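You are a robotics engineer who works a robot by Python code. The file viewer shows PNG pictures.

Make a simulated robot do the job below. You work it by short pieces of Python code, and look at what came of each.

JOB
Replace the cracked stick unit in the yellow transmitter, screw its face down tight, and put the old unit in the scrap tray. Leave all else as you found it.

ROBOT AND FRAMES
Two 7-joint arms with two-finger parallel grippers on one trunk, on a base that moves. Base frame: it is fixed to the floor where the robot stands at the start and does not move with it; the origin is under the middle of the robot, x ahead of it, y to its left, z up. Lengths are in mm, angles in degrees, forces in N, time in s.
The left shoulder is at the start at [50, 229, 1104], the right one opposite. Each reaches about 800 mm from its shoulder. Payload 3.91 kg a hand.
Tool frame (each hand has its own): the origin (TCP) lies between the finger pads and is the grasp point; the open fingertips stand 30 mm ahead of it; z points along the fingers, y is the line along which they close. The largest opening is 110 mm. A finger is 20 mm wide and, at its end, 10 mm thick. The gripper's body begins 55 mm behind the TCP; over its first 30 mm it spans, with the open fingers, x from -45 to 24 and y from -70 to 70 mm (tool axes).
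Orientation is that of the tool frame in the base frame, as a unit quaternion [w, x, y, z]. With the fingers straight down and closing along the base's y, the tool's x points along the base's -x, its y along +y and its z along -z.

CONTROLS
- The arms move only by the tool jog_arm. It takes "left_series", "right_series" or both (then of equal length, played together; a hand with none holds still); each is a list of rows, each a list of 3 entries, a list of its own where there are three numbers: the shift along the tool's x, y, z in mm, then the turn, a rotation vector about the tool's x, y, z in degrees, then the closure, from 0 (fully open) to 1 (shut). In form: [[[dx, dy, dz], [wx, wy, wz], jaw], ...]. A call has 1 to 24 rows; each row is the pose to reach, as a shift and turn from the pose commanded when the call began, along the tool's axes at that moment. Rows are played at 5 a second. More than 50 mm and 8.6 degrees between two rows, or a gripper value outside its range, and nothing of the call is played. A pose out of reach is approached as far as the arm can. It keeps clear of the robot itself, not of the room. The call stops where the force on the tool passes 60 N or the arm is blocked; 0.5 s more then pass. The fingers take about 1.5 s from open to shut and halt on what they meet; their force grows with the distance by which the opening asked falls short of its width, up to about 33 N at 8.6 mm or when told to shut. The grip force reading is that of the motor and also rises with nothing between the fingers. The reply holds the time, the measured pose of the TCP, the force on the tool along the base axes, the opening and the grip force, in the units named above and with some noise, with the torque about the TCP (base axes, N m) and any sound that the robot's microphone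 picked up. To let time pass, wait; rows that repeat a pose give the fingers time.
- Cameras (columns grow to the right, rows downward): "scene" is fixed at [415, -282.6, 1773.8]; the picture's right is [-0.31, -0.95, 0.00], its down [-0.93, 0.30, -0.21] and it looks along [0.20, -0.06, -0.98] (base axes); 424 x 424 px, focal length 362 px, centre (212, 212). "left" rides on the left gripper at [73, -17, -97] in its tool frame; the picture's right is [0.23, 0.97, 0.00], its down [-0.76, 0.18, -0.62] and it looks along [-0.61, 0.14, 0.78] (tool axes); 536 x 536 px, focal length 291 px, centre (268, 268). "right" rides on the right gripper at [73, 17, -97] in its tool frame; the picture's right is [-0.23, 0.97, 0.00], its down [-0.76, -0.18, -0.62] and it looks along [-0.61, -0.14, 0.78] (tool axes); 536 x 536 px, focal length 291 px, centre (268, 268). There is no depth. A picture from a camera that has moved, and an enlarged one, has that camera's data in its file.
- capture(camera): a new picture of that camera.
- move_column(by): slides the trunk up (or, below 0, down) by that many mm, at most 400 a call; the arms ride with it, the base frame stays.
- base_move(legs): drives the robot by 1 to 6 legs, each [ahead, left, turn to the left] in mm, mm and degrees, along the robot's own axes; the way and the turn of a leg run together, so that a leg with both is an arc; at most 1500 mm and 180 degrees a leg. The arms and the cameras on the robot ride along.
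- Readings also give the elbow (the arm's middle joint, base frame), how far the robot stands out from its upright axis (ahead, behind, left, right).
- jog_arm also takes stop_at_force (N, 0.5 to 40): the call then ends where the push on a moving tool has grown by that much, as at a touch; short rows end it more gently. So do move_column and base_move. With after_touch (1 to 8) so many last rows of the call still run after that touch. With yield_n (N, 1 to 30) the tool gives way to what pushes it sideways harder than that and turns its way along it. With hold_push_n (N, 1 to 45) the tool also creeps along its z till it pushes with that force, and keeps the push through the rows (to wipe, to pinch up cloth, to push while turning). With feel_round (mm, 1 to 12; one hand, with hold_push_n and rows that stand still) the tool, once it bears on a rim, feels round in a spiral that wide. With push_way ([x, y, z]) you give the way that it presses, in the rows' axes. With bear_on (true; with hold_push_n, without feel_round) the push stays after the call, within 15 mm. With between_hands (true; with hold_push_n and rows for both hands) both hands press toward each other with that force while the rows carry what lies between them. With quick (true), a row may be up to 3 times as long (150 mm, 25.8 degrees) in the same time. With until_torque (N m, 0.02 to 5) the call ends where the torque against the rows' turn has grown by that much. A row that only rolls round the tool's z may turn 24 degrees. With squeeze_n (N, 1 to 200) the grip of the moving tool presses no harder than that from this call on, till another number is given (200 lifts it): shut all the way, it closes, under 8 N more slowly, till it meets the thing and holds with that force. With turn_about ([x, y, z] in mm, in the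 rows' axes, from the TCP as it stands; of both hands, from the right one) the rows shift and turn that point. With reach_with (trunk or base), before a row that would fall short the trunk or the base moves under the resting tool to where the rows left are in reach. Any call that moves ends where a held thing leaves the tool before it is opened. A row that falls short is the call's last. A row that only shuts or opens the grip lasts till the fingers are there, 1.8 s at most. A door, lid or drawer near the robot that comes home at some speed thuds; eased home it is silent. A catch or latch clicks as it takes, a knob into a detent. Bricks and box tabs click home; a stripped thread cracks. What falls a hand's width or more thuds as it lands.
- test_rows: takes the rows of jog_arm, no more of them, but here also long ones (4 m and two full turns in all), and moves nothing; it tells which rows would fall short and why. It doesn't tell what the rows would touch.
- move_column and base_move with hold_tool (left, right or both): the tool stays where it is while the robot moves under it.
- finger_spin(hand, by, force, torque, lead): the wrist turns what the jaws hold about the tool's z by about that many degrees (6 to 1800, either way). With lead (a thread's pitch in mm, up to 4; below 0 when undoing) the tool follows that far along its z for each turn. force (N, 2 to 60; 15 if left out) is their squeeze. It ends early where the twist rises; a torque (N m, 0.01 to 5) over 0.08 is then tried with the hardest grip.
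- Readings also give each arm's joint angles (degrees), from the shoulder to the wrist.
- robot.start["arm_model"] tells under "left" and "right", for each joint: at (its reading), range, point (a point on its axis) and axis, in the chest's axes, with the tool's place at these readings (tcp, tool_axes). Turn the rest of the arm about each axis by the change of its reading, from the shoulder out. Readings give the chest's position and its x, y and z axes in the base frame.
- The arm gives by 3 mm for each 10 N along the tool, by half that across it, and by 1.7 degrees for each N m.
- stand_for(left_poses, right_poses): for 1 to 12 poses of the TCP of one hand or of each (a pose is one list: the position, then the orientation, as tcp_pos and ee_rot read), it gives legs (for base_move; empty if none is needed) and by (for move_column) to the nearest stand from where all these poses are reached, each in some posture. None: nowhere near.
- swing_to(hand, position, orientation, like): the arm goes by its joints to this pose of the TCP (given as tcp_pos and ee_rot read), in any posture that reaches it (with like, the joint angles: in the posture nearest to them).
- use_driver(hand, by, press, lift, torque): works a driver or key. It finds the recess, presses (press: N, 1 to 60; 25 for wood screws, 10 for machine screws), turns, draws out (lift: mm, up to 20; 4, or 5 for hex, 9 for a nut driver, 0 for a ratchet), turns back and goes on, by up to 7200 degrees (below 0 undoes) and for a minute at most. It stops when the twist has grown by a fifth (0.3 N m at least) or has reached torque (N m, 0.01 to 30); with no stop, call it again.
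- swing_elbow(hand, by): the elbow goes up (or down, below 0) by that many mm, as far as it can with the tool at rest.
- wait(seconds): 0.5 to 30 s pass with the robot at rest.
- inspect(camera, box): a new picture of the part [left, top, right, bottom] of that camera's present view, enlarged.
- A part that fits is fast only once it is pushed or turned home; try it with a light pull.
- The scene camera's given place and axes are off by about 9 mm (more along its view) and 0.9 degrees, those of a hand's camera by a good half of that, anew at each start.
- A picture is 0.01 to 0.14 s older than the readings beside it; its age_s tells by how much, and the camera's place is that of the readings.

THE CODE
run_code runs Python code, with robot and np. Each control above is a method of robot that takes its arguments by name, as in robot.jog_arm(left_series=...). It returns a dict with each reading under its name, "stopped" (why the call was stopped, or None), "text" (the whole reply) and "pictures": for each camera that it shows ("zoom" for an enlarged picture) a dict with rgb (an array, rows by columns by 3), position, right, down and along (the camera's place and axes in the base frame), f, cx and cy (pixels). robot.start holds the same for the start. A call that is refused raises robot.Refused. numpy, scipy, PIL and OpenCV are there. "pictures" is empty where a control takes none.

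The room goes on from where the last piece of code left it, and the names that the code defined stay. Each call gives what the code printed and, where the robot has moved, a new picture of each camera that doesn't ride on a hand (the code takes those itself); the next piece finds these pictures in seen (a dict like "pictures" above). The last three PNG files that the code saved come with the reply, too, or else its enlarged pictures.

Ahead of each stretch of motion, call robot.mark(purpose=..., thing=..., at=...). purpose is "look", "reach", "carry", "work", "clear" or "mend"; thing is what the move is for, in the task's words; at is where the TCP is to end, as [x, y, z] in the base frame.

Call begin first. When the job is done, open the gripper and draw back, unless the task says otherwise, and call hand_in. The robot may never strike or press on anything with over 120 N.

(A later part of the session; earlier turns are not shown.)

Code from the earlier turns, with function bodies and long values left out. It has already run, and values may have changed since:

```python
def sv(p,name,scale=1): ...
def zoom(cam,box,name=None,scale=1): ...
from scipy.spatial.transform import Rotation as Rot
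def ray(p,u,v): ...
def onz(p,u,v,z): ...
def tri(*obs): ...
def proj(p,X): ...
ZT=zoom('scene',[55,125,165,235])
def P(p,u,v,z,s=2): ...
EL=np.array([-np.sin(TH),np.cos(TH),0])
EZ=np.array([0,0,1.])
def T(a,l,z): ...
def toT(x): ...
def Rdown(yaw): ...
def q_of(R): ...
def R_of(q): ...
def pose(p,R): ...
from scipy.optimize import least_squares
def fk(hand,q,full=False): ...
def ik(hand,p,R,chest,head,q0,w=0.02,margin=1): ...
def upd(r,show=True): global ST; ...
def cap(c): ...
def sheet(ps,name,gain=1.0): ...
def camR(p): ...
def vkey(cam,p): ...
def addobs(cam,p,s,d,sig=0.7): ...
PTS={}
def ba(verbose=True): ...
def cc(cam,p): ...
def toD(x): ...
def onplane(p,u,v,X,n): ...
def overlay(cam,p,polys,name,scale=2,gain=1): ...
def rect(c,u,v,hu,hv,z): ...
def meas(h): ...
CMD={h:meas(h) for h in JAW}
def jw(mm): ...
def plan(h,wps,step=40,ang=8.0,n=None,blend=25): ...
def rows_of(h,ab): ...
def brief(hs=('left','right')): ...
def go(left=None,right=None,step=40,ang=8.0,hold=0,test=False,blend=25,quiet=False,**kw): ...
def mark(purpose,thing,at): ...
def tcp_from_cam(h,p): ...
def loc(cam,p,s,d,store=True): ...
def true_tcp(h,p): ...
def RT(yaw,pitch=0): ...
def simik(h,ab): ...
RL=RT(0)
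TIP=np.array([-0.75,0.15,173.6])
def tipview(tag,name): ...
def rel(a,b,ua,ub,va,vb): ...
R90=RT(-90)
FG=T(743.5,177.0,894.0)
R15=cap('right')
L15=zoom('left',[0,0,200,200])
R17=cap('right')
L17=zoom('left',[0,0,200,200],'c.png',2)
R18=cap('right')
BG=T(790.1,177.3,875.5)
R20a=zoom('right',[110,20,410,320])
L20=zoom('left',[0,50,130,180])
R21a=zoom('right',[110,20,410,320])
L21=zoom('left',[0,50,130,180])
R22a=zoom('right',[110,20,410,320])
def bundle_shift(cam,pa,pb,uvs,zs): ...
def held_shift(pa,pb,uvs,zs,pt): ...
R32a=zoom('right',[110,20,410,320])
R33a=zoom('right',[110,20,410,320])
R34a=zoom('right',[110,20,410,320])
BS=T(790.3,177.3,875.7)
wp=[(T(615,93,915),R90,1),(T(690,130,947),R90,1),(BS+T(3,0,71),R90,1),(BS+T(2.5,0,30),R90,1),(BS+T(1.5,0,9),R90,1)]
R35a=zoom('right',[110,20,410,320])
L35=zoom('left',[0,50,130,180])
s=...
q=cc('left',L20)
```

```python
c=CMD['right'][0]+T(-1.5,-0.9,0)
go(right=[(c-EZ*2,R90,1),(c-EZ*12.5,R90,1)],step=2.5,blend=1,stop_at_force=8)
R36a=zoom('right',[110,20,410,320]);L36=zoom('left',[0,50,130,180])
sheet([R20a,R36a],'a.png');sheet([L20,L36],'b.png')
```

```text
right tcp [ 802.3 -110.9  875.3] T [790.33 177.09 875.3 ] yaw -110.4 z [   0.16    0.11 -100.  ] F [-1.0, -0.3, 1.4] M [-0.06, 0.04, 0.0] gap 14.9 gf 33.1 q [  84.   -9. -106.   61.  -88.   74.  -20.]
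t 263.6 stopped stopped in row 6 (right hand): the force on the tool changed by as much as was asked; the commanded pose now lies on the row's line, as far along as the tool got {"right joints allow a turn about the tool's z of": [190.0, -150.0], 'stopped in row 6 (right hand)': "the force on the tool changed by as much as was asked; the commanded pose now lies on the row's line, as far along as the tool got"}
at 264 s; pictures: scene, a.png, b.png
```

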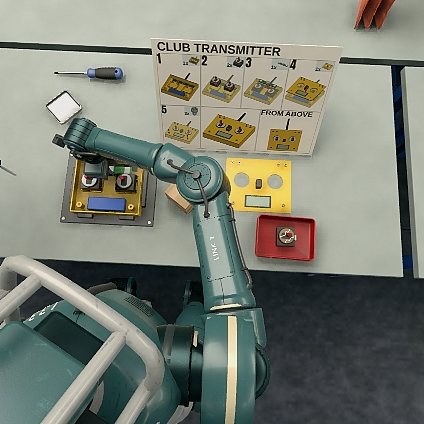

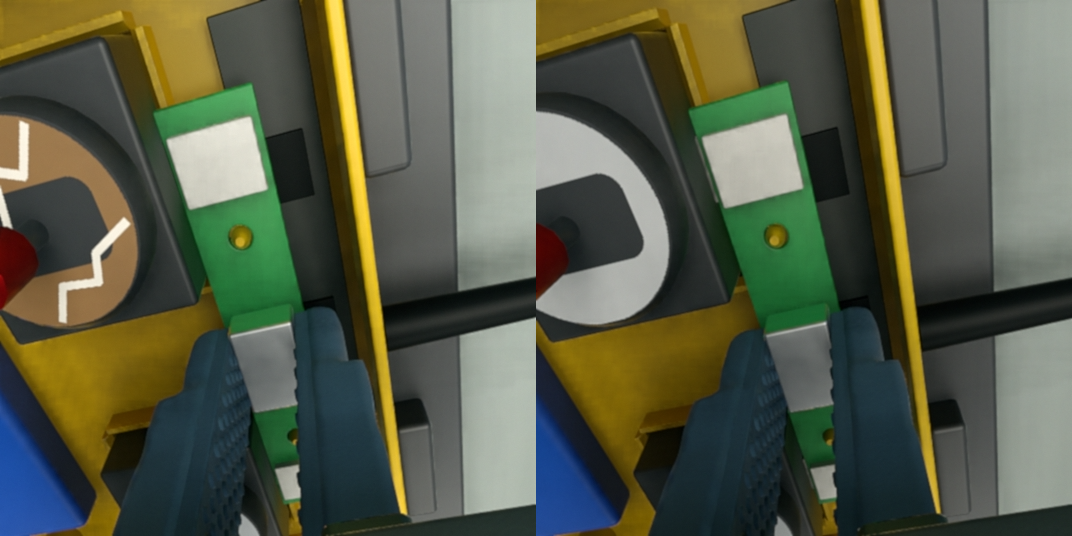

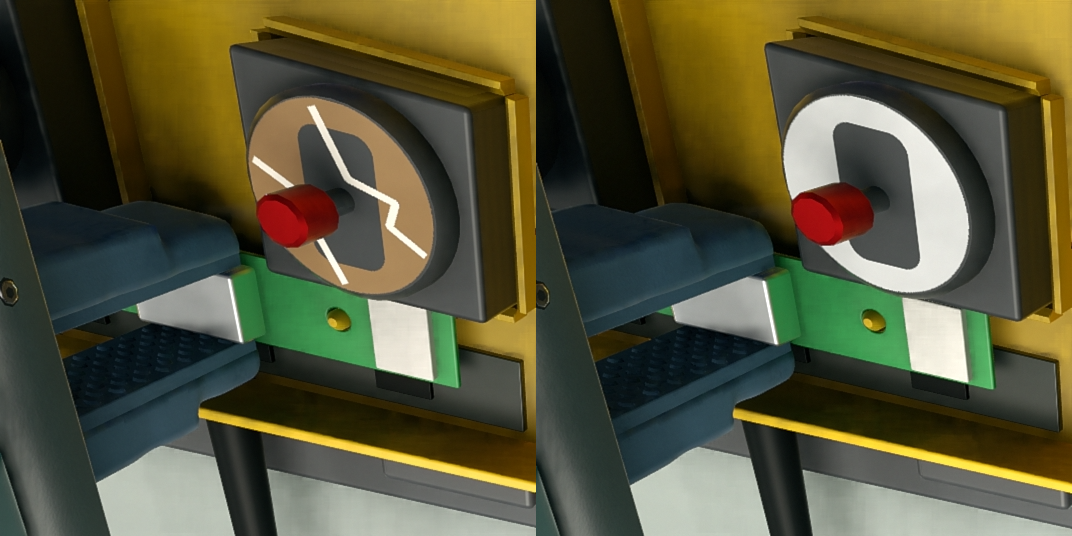

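```python
c=CMD['right'][0]
mark('clear','link board',c+EZ*70)
go(right=[(None,None,jw(21))],quiet=True)
FP=T(773.9,-227.3,856.9)
mark('reach',"transmitter's face",FP)
up=c.copy();up[2]=955;ov=FP.copy();ov[2]=950
go(right=[(c+EZ*30,R90,jw(21)),(up,R90,jw(21)),(ov,R90,jw(33)),(FP+EZ*25,R90,jw(33))],step=34,blend=20)
R37=cap('right');sheet([R18,R37],'a.png',.85)
L37=zoom('left',[0,0,200,200]);sheet([L17,L37],'b.png')
S37=zoom('scene',[65,143,153,231],'c.png',2.5)
```

```text
right tcp [ 646.4 -483.9  881.3] T [ 774.93 -226.88  881.3 ] yaw -110.7 z [  -0.11    0.16 -100.  ] F [0.4, -0.1, -0.9] M [-0.01, 0.0, -0.02] gap 32.8 gf 0.0 q [  90.   57. -110.  100.  -94.   70.  -46.]
t 268.1 stopped None {"right joints allow a turn about the tool's z of": [220.0, -120.0]}
at 268 s; pictures: scene, a.png, b.png, c.png
```

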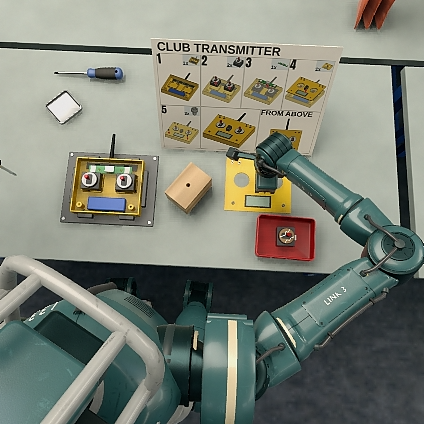

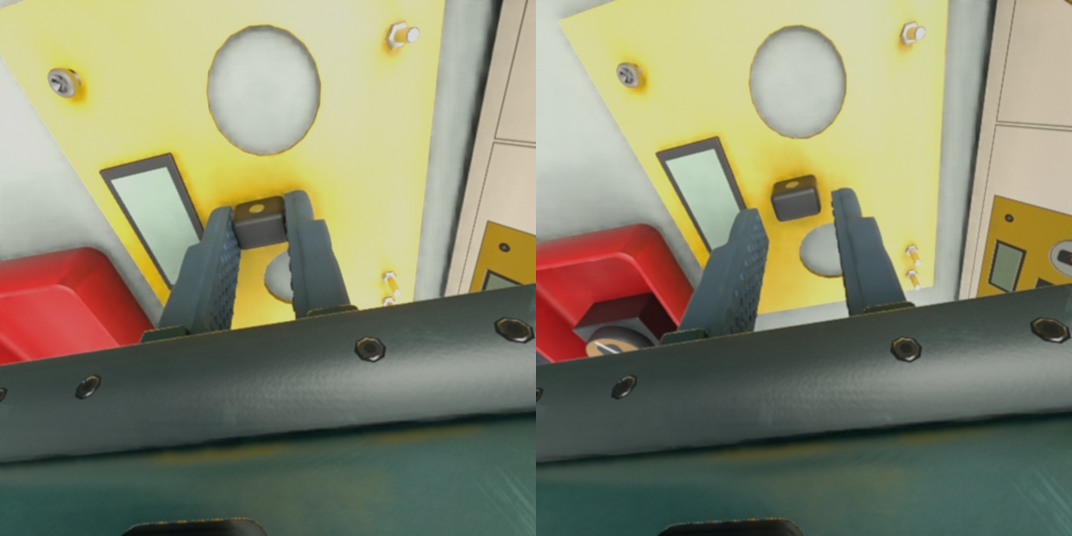

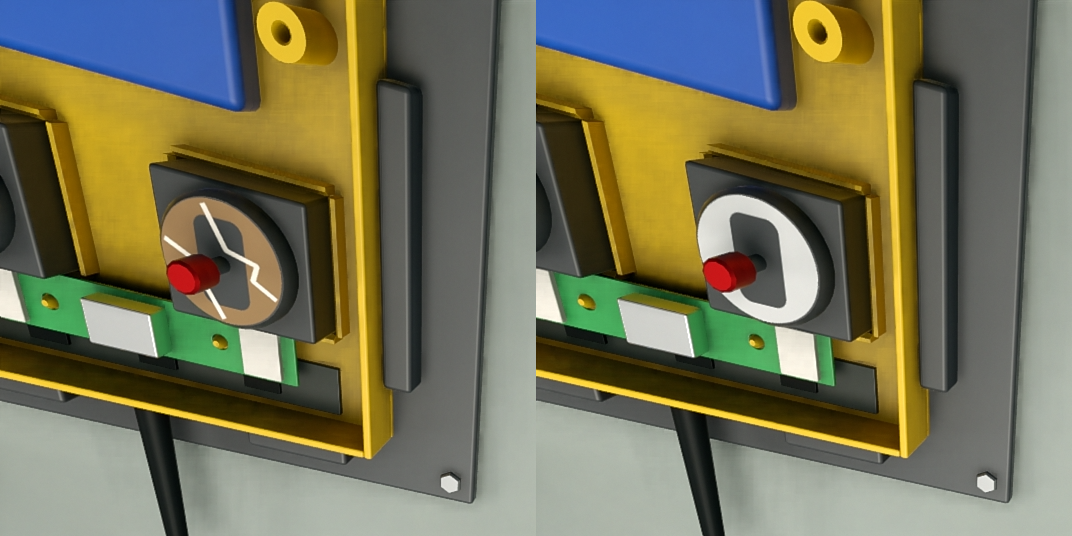

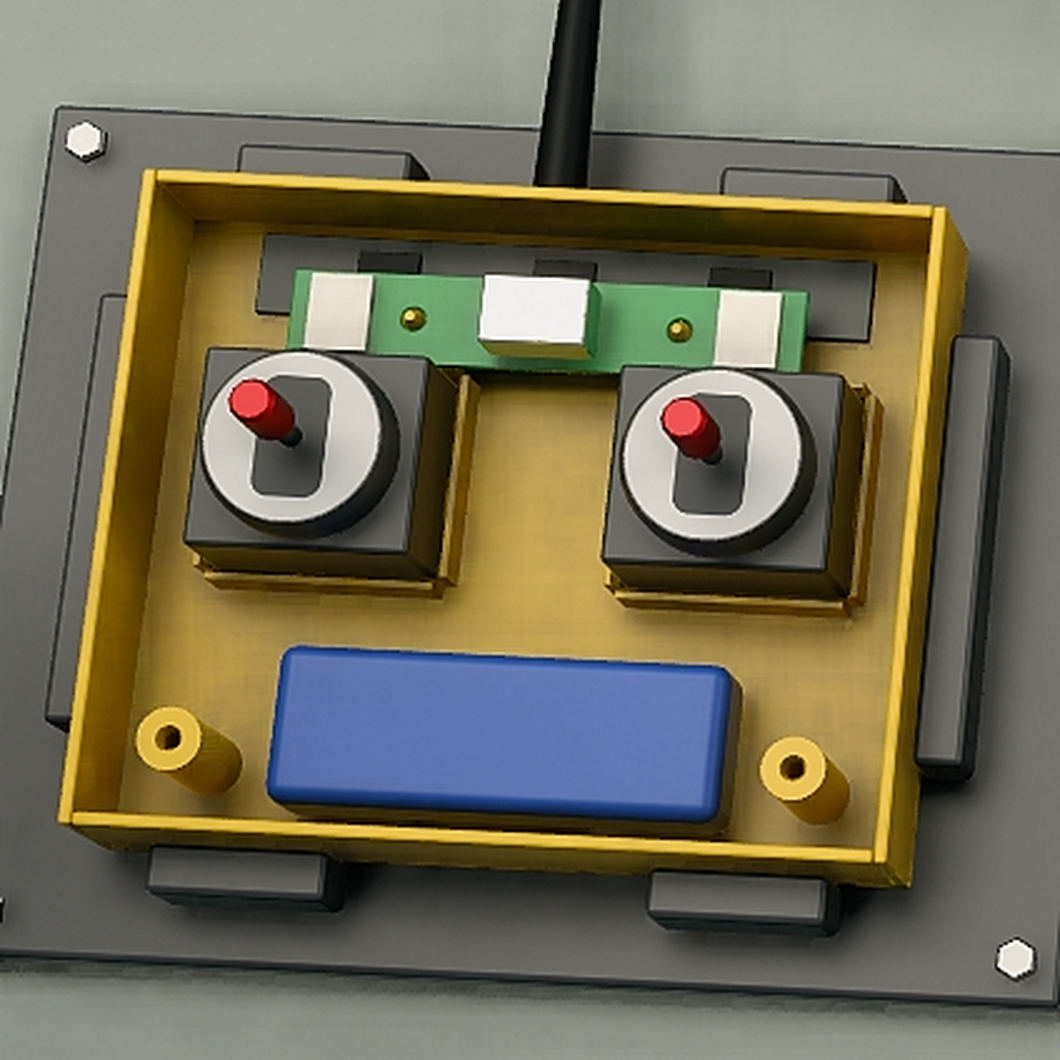

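```python
s=held_shift(R18,R37,[(100,171,120,153),(171,153,182,137),(61,83,90,75),(412,35,383,34),(489,221,459,196)],[826,826,830.5,835,838],[0,0,30])
go(right=[(CMD['right'][0]-s,R90,jw(32))],step=8)
go(right=[(None,None,1)])
R38=cap('right')
mark('carry',"transmitter's face",FG)
go(right=[(CMD['right'][0]+EZ*8,None,1)],step=4)
R39=cap('right');sheet([R38,R39],'a.png',.85);sheet([R17,R39],'b.png',.85)
```

```text
held point shift (a,l,z) [ 0.97 -0.58 24.16] res [-0.2  0.6 -0.4  0.   0.3  1.1  0.5 -0.8 -0.3 -0.9] rot [-0.17  0.01 -0.36]
right tcp [ 644.6 -483.   856.5] T [ 772.93 -226.67  856.5 ] yaw -110.8 z [  -0.11    0.16 -100.  ] F [-0.1, -0.4, -0.6] M [-0.04, 0.03, 0.0] gap 32.8 gf 0.0 q [  87.   56. -111.   99.  -96.   67.  -46.]
t 269.2 stopped None {"right joints allow a turn about the tool's z of": [220.0, -120.0]}
right tcp [ 645.1 -482.4  857.5] T [ 773.19 -225.93  857.5 ] yaw -110.2 z [  -0.05   -0.28 -100.  ] F [0.5, -0.7, -0.6] M [0.05, 0.06, 0.01] gap 23.4 gf 33.4 q [  87.   56. -111.   99.  -95.   67.  -46.]
t 270.0 stopped None {'left_mean force': [0.05, 0.04, -3.11], 'right_mean force': [-0.13, 0.18, -0.04], "right joints allow a turn about the tool's z of": [220.0, -120.0]}
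right tcp [ 644.7 -483.7  866.7] T [ 773.27 -227.29  866.7 ] yaw -110.4 z [   0.11   -0.16 -100.  ] F [0.4, -0.5, -1.3] M [-0.05, 0.05, -0.01] gap 23.4 gf 33.2 q [  88.   57. -110.  100.  -95.   68.  -46.]
t 270.9 stopped None {"right joints allow a turn about the tool's z of": [220.0, -120.0]}
at 271 s; pictures: scene, a.png, b.png
```

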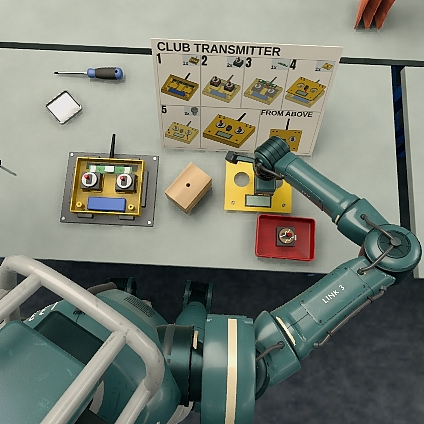

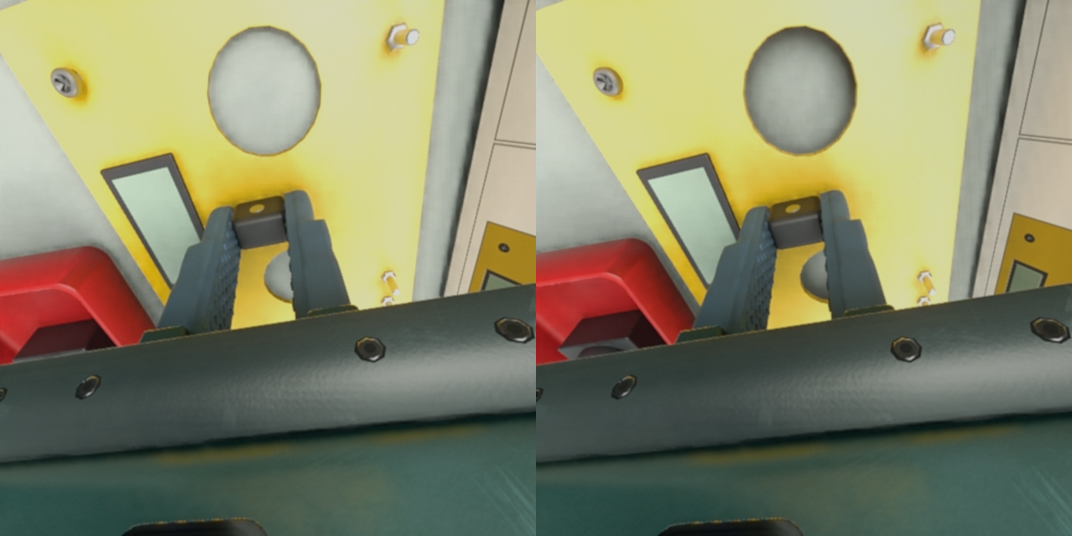

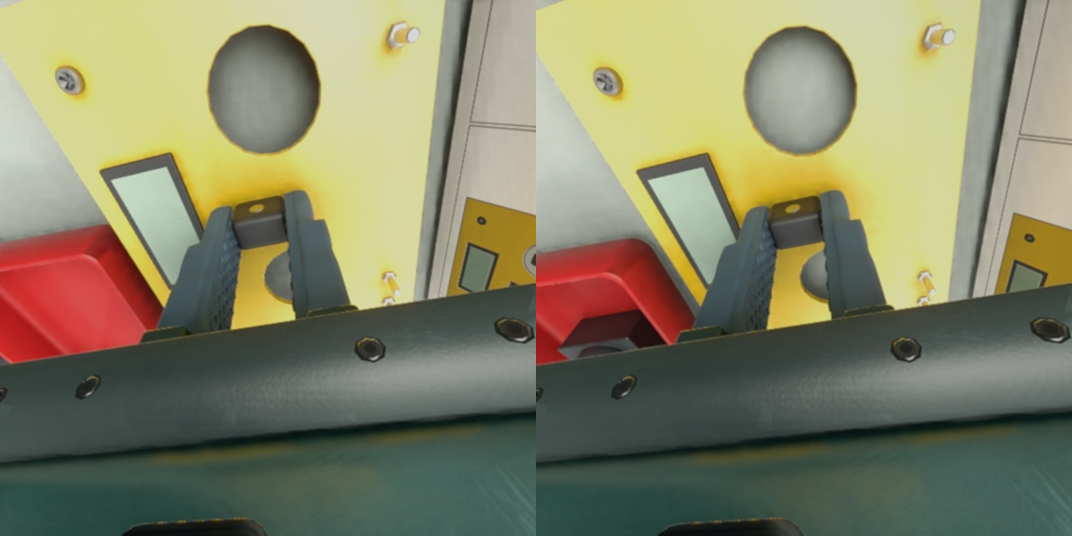

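```python
FS=T(743.6,177.0,894.7)
c=CMD['right'][0];up=c.copy();up[2]=958;ov=FS.copy();ov[2]=958
go(right=[(up,R90,1),(ov,R90,1),(FS+EZ*12,R90,1)],step=26,blend=14)
R40=cap('right');L40=zoom('left',[0,0,200,200])
sheet([R15,R40],'a.png',.85);sheet([L15,L40],'b.png')
S40=zoom('scene',[55,125,165,235],'c.png',2)
print(toT(tcp_from_cam('right',R40)[0]))
```

```text
right tcp [758.2 -93.9 907.1] T [743.07 177.57 907.1 ] yaw -110.4 z [  -0.05   -0.28 -100.  ] F [-0.2, -0.3, -1.8] M [0.01, -0.05, 0.0] gap 23.4 gf 33.0 q [  88.   -6. -104.   76.  -88.   76.   -9.]
t 275.7 stopped None {"right joints allow a turn about the tool's z of": [180.0, -160.0]}
[742.95 176.94 907.3 ]
at 276 s; pictures: scene, a.png, b.png, c.png
```

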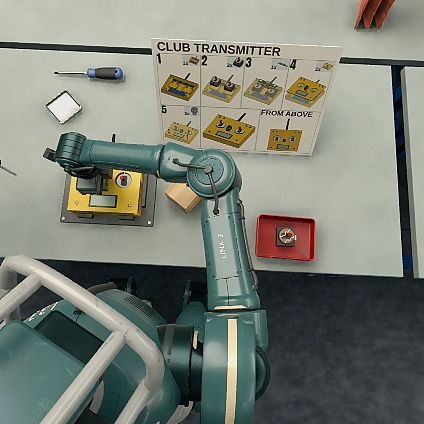

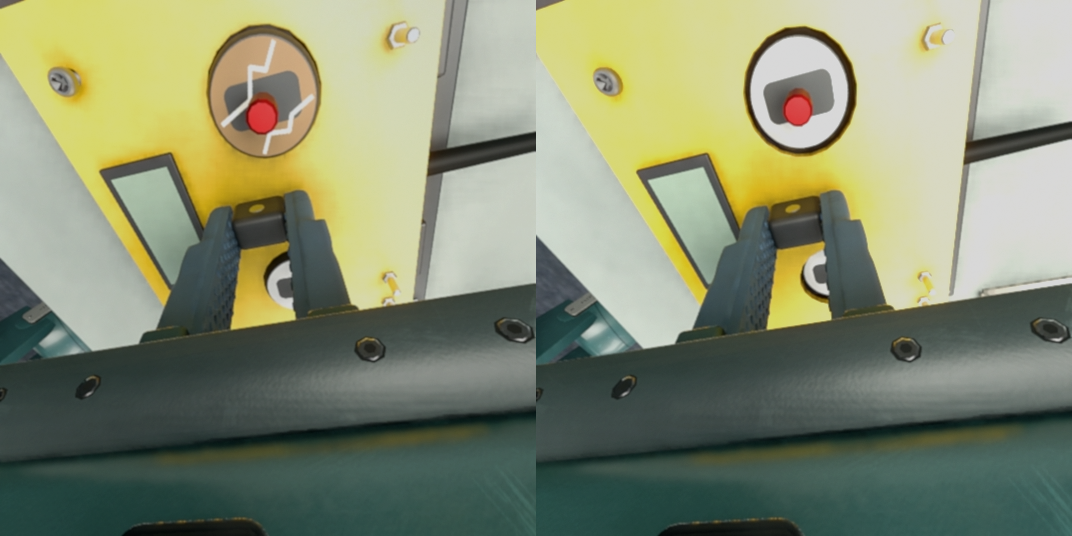

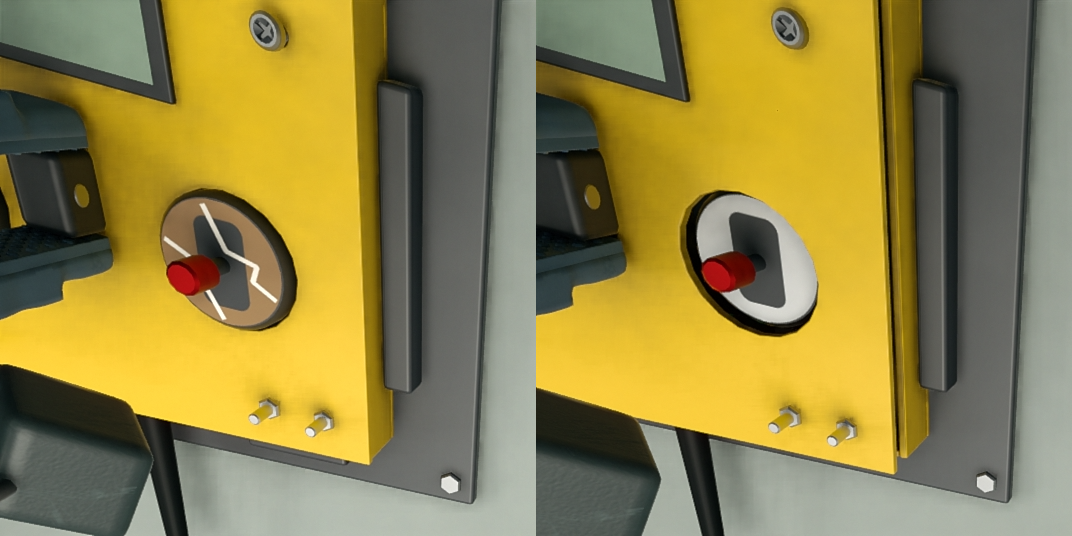

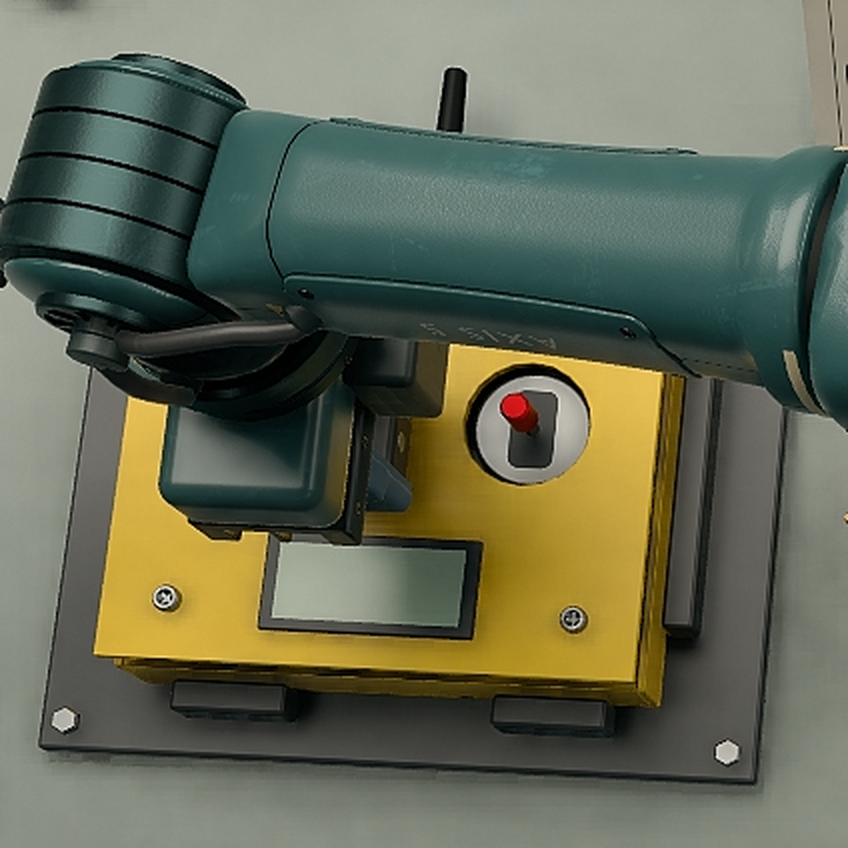

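```python
def face_off(S,L,so,lo,lb):
    zt=cc('scene',ZT);ql=cc('left',L15)
    ref_s={'fNL':((110,661),861.4),'fNR':((644,688),861.4),'dNL':((272,636),864),'dNR':((484,646),864),'dFR':((493,550),864)}
    ref_l={'fFL':((369,464),861.4),'dFL':((174,104),864)}
    dl=np.array(lb)-np.array([449.5,484])
    def f(x):
        r=[];Rz=Rot.from_euler('z',x[3],degrees=True);c0=T(743.6,177,0)
        for n,uv in so.items():
            X=onz(zt,ref_s[n][0][0]/2,ref_s[n][0][1]/2,ref_s[n][1]);r+=list(proj(zt,Rz.apply(X-c0)+c0+T(*x[:3]))*2-uv)
        for n,uv in lo.items():
            X=onz(ql,*ref_l[n][0],ref_l[n][1]);r+=list(proj(ql,Rz.apply(X-c0)+c0+T(*x[:3]))-(np.array(uv)-dl))
        return np.array(r)
    r=least_squares(f,np.zeros(4));print('face offset a,l,z,yaw',r.x,'res',r.fun.round(1));return r.x
fo=face_off(S40,L40,dict(fNL=(94,654),fNR=(635,682),dNL=(258,629),dNR=(473,640),dFR=(483,541)),dict(fFL=(358,473),dFL=(152,101)),(449.5,483))
```

```text
face offset a,l,z,yaw [-0.56  0.31 12.71 -0.04] res [ 0.1  0.4  0.3  0.1  0.3  0.2  0.1 -0.5 -0.6  1.2  0.4  0.9 -0.3  0.5]
at 276 s; pictures: none, as the robot has not moved
```

```python
c=CMD['right'][0]+T(0.5,-0.3,0)
go(right=[(c-EZ*2.5,None,1),(c-EZ*16,None,1)],step=2.7,blend=1,stop_at_force=5)
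R41=cap('right');L41=zoom('left',[0,0,200,200])
sheet([R15,R41],'a.png',.85);sheet([L15,L41],'b.png')
S41=zoom('scene',[55,125,165,235],'c.png',2)
```

```text
right tcp [760.1 -93.9 895. ] T [744.85 178.24 895.  ] yaw -110.2 z [   0.11   -0.16 -100.  ] F [0.2, -0.3, 2.0] M [-0.22, -0.04, 0.01] gap 23.4 gf 32.8 q [  87.   -6. -105.   75.  -89.   75.   -9.]
t 277.6 stopped stopped in row 6 (right hand): the force on the tool changed by as much as was asked; the commanded pose now lies on the row's line, as far along as the tool got {"right joints allow a turn about the tool's z of": [180.0, -160.0], 'stopped in row 6 (right hand)': "the force on the tool changed by as much as was asked; the commanded pose now lies on the row's line, as far along as the tool got"}
at 278 s; pictures: scene, a.png, b.png, c.png
```

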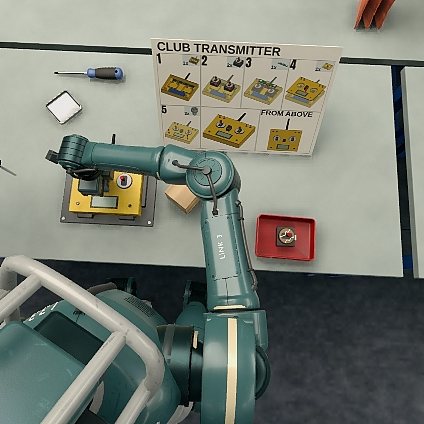

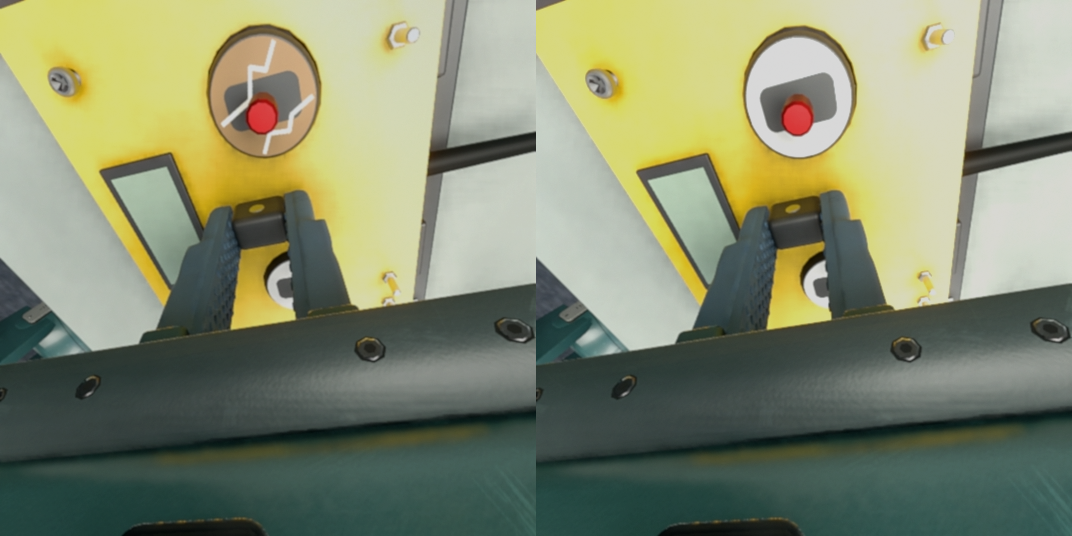

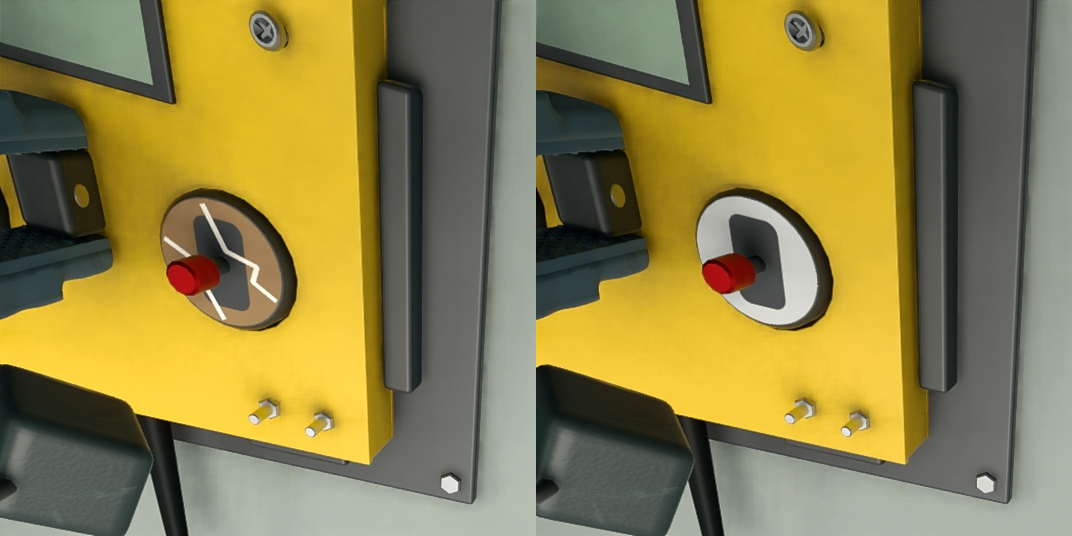

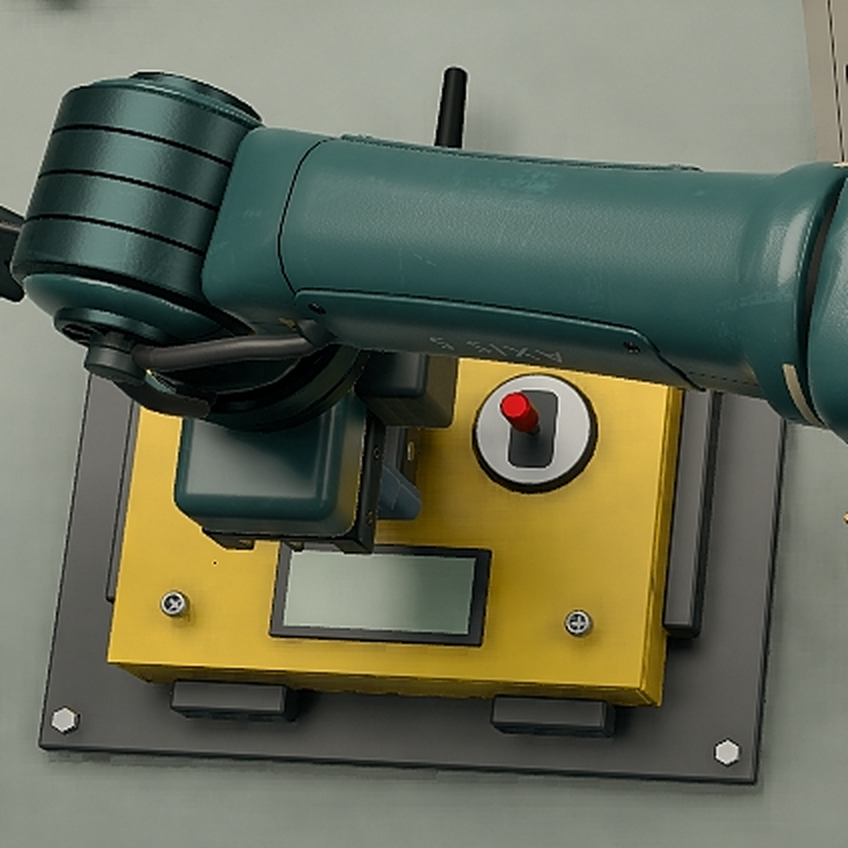

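```python
c=CMD['right'][0]
mark('clear',"transmitter's face",T(705,-10,1015))
go(right=[(None,None,jw(33))],quiet=True)
go(right=[(c+EZ*30,R90,jw(33)),(c+EZ*62-EL*10,R90,jw(45)),(T(705,-10,1015),RT(-90,56),0)],step=30,blend=12)
tgt=PTS['sL']+EZ*8.5-RL.apply(TIP)
mark('reach','left face screw',tgt)
go(left=[(tgt+EZ*22+EL*8,RL,1),(tgt,RL,1)],step=22,blend=8)
L42,R42=tipview('42','a.png')
S42=zoom('scene',[55,125,165,235],'c.png',2)
```

```text
right tcp [ 655.6 -257.2 1014.6] T [ 704.16  -11.32 1014.6 ] yaw -110.8 z [ 29.47  77.76 -55.55] F [-0.1, 0.3, -0.3] M [0.04, -0.01, -0.02] gap 109.5 gf 0.0 q [ 70.  61. -80. 121. -64.  44. -47.]
t 280.7 stopped None {"right joints allow a turn about the tool's z of": [270.0, -130.0]}
left tcp [ 731.6  -13.2 1046.7] T [ 689.89  243.85 1046.7 ] yaw -20.3 z [   0.07    0.39 -100.  ] F [-0.6, 0.6, -3.7] M [-0.01, 0.03, 0.03] gap 41.8 gf 32.5 q [  91.   49.  -80.  123.  -84.   99. -105.]
t 282.8 stopped None {"left joints allow a turn about the tool's z of": [60.0, -280.0]}
at 283 s; pictures: scene, a.png, c.png
```

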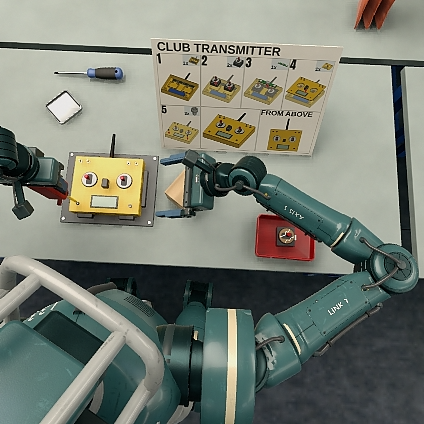

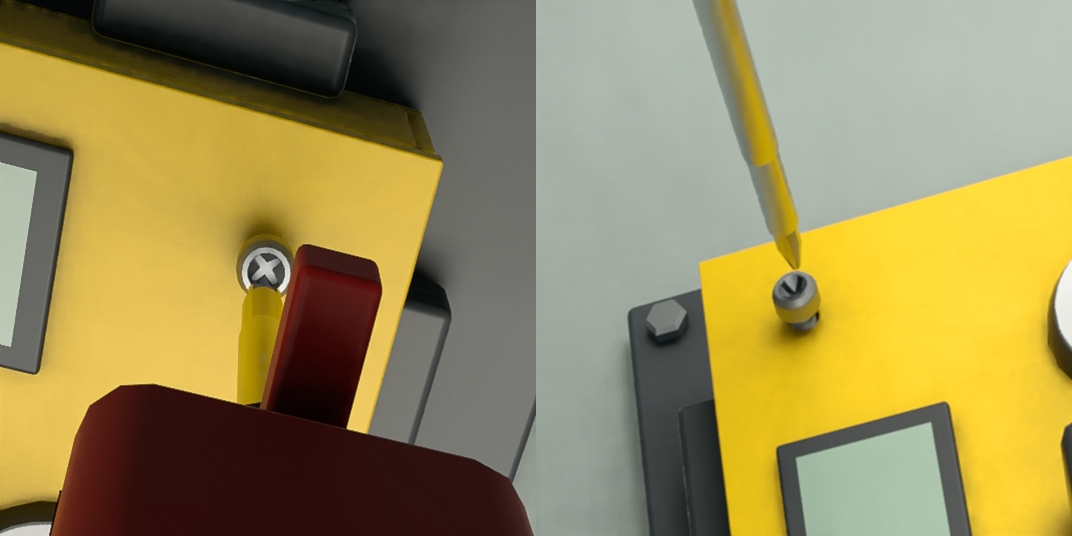

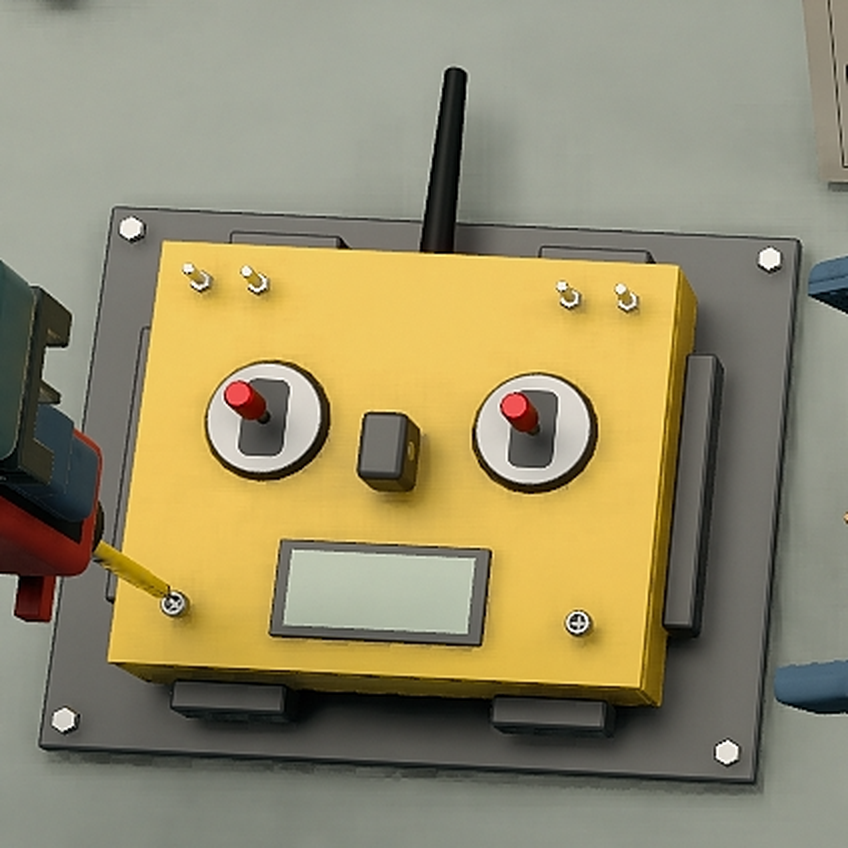

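```python
d=rel(L42,R42,(264.5,285),(797,268),(265,270),(794,287))
assert np.linalg.norm(d[:2])<2 and 2.5<d[2]<10
mark('work','left face screw',meas('left')[0]-EZ*9)
r=upd(robot.use_driver(hand='left',by=3600,press=12,lift=4),False);brief(('left',))
CMD['left']=meas('left')
L43,R43=tipview('43','a.png')
```

```text
first [689.18 245.49 873.77] [0.7, 0.7] second [687.79 245.23 870.37] [0.89, 0.89] diff(a,l,z) [1.38 0.26 3.4 ]
left tcp [ 732.4  -12.1 1035.7] T [ 690.26  245.16 1035.7 ] yaw -18.9 z [ -1.25   1.02 -99.99] F [-0.2, -0.4, -6.5] M [0.01, -0.01, 0.09] gap 41.8 gf 33.0 q [  89.   49.  -80.  123.  -85.   99. -104.]
t 304.4 stopped the twist has grown {'heard': 'click', 'turned': 0.0}
at 304 s; pictures: scene, a.png
```

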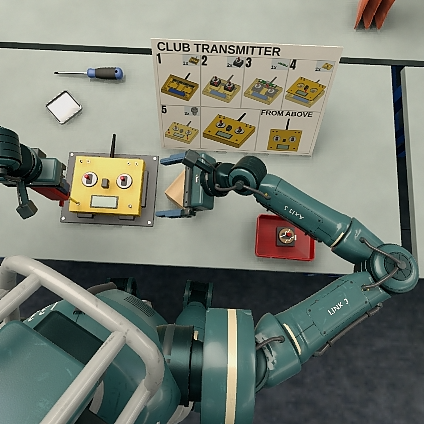

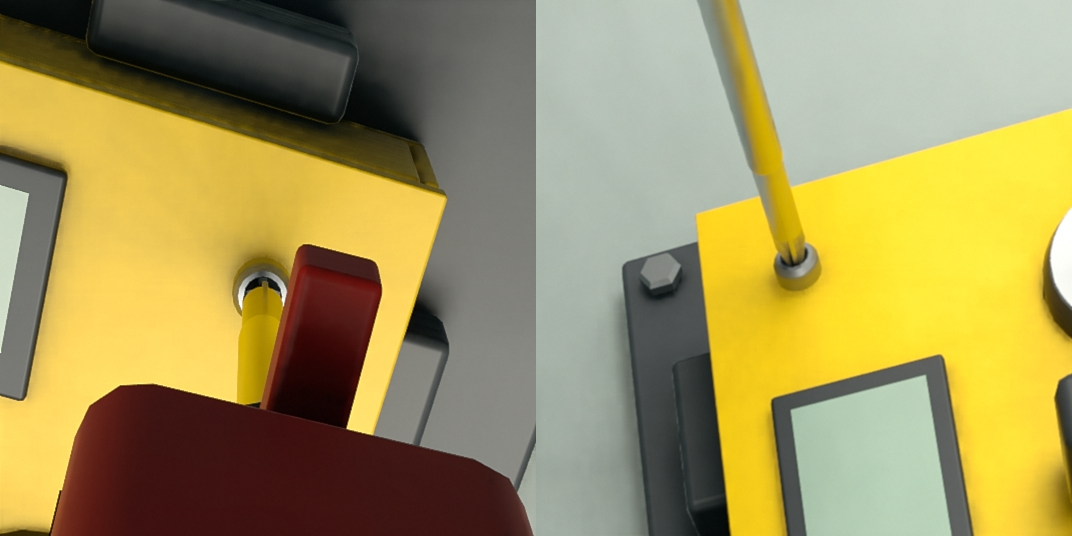

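```python
c=CMD['left'][0]
mark('clear','left face screw',c+EZ*12)
go(left=[(c+EZ*12,None,1)],step=4)
tgt=PTS['sR']+EZ*9-RL.apply(TIP)
mark('reach','right face screw',tgt)
c=CMD['left'][0]
go(left=[(c+EZ*14-EL*8,None,1),(tgt+EZ*12+EL*8,RL,1),(tgt,RL,1)],step=22,blend=8)
L44,R44=tipview('44','a.png')
```

```text
left tcp [ 731.1  -13.2 1047.7] T [ 689.42  243.67 1047.7 ] yaw -18.9 z [ -1.18   0.2  -99.99] F [0.0, -1.6, -8.5] M [-0.33, -0.06, 0.03] gap 41.8 gf 33.0 q [  90.   49.  -79.  123.  -83.  100. -104.]
t 305.5 stopped None {"left joints allow a turn about the tool's z of": [60.0, -280.0]}
left tcp [ 681.7 -138.8 1048.2] T [ 687.14  108.73 1048.2 ] yaw -20.4 z [   0.43    0.13 -100.  ] F [0.1, -0.6, -3.4] M [-0.02, 0.01, -0.01] gap 41.8 gf 33.2 q [ 91.  23. -81. 113. -85.  99. -90.]
t 307.4 stopped None {"left joints allow a turn about the tool's z of": [80.0, -260.0]}
at 307 s; pictures: scene, a.png
```

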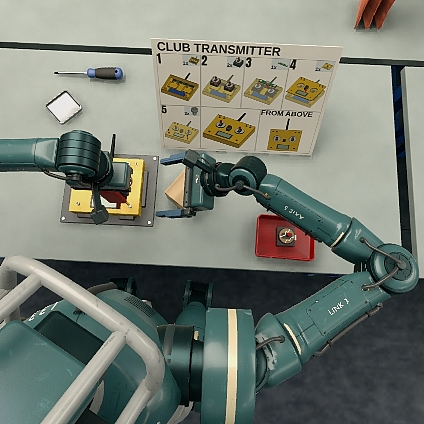

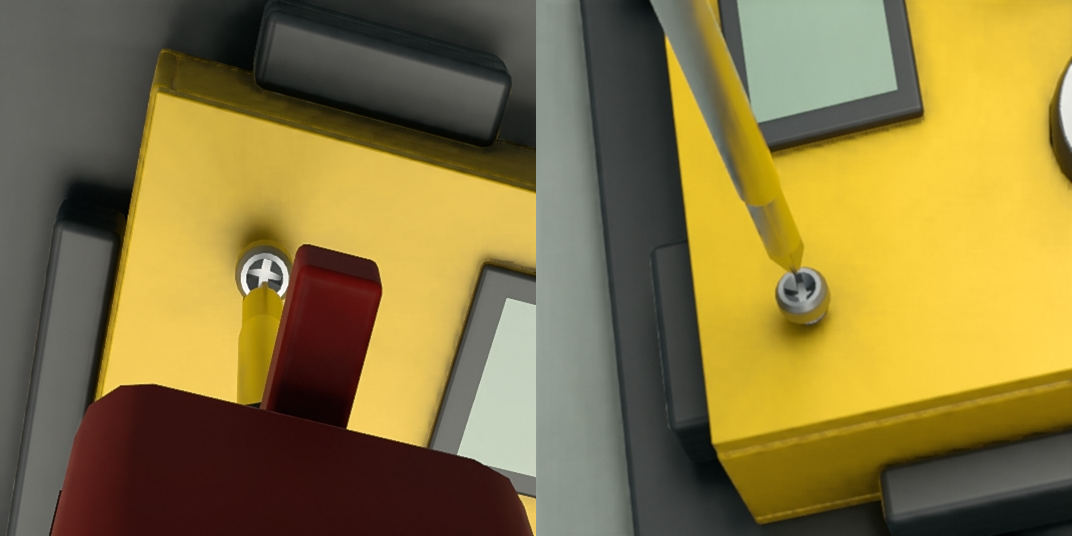

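```python
d=rel(L44,R44,(264.5,285),(797,271),(265,274),(800,290))
L44a=zoom('left',[130,40,430,340])
overlay('left',L44a,[[PTS[n]] for n in('fNL','fNR','fFL','sL','sR','bNR','bFL','dNL','dNR','dFL','kL')],'a.png');
r_=cap('right');u,v=proj(cc('right',r_),T(735,170,861));R44a=zoom('right',[int(u)-125,int(v)-115,int(u)+125,int(v)+135])
overlay('right',R44a,[[PTS[n]] for n in('fNL','fNR','fFL','fFR','sL','sR','bNR','bNL','bFR','bFL','dNL','dNR','dFL','kL','kR')],'b.png');
S44=zoom('scene',[55,125,165,235],'c.png',2)
```

```text
first [687.46 111.02 873.8 ] [1.2, 1.2] second [687.02 110.9  868.63] [1.5, 1.5] diff(a,l,z) [0.44 0.12 5.18]
at 307 s; pictures: a.png, b.png, c.png
```

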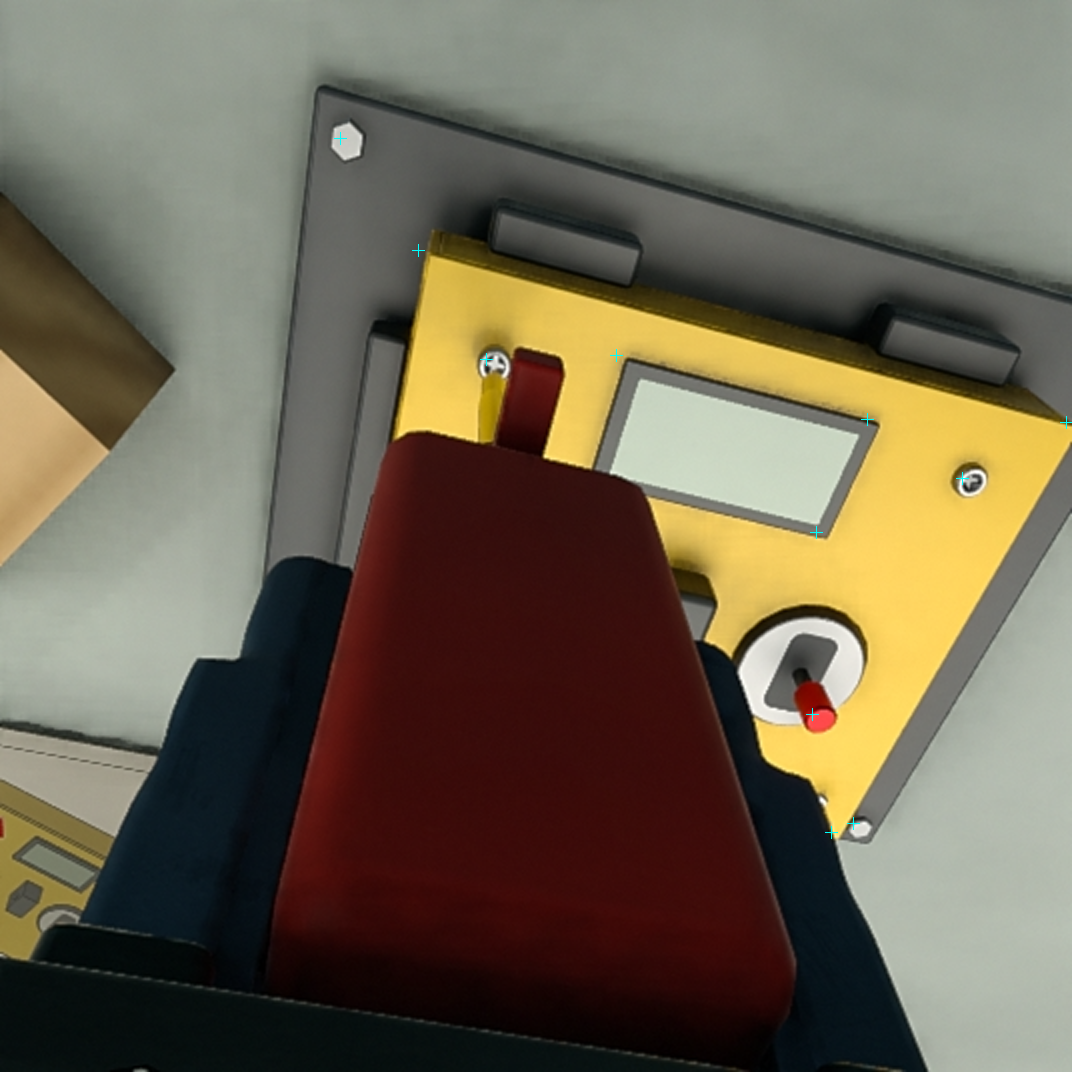

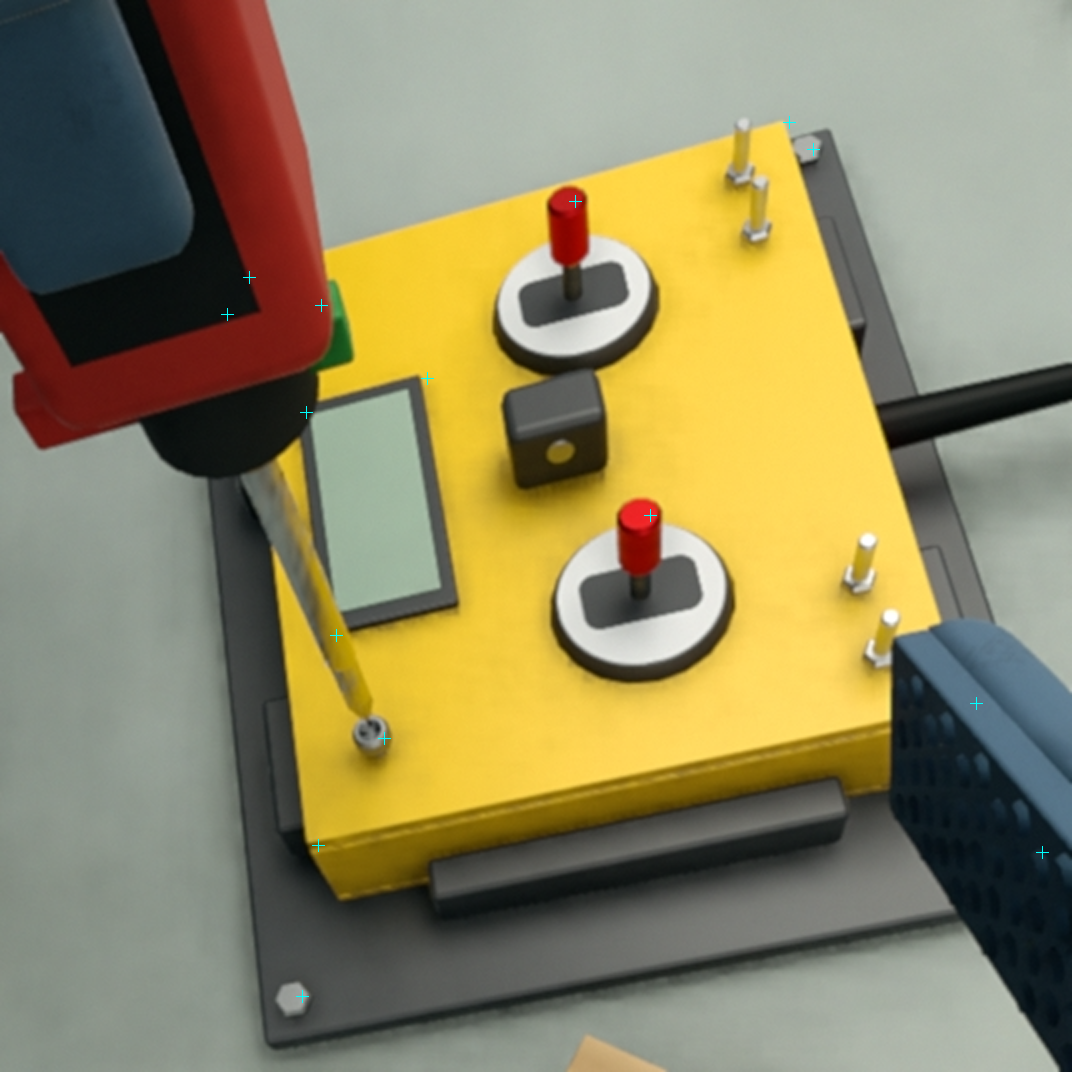

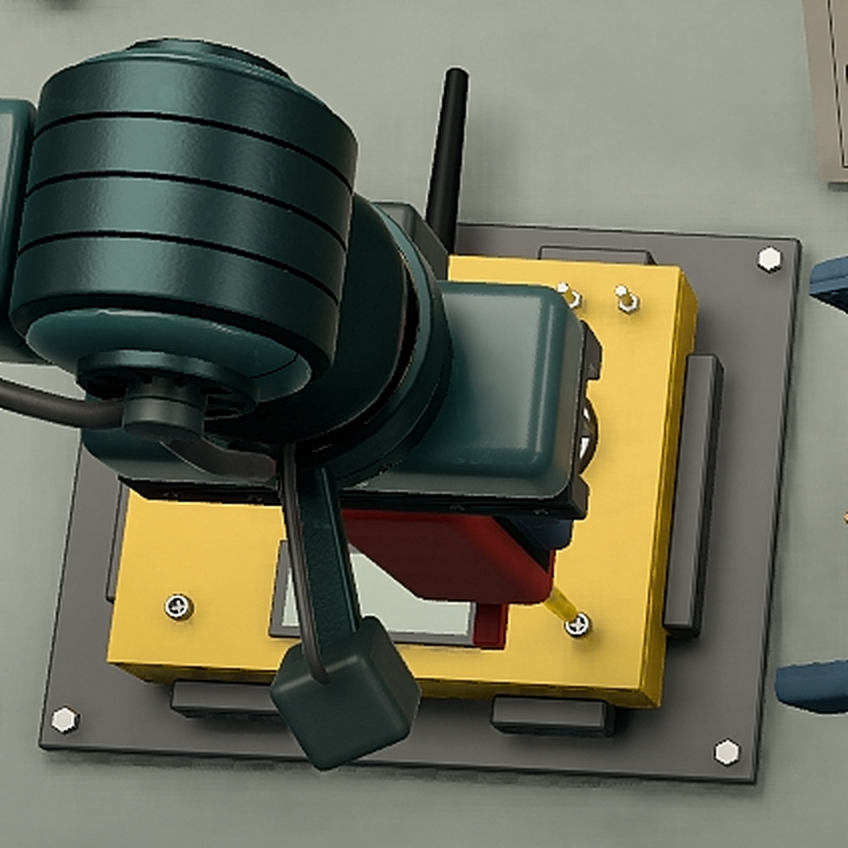

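```python
mark('work','right face screw',meas('left')[0]-EZ*11)
r=upd(robot.use_driver(hand='left',by=3600,press=12,lift=4),False);brief(('left',))
CMD['left']=meas('left')
L45,R45=tipview('45','a.png')
```

```text
left tcp [ 682.2 -136.8 1036. ] T [ 686.91  110.77 1036.  ] yaw -19.0 z [ -1.02  -0.03 -99.99] F [-0.5, 0.4, -6.6] M [-0.02, 0.01, 0.07] gap 41.8 gf 32.8 q [ 90.  24. -81. 113. -86.  98. -89.]
t 327.5 stopped the twist has grown {'heard': 'click', 'turned': 0.0}
at 328 s; pictures: scene, a.png
```

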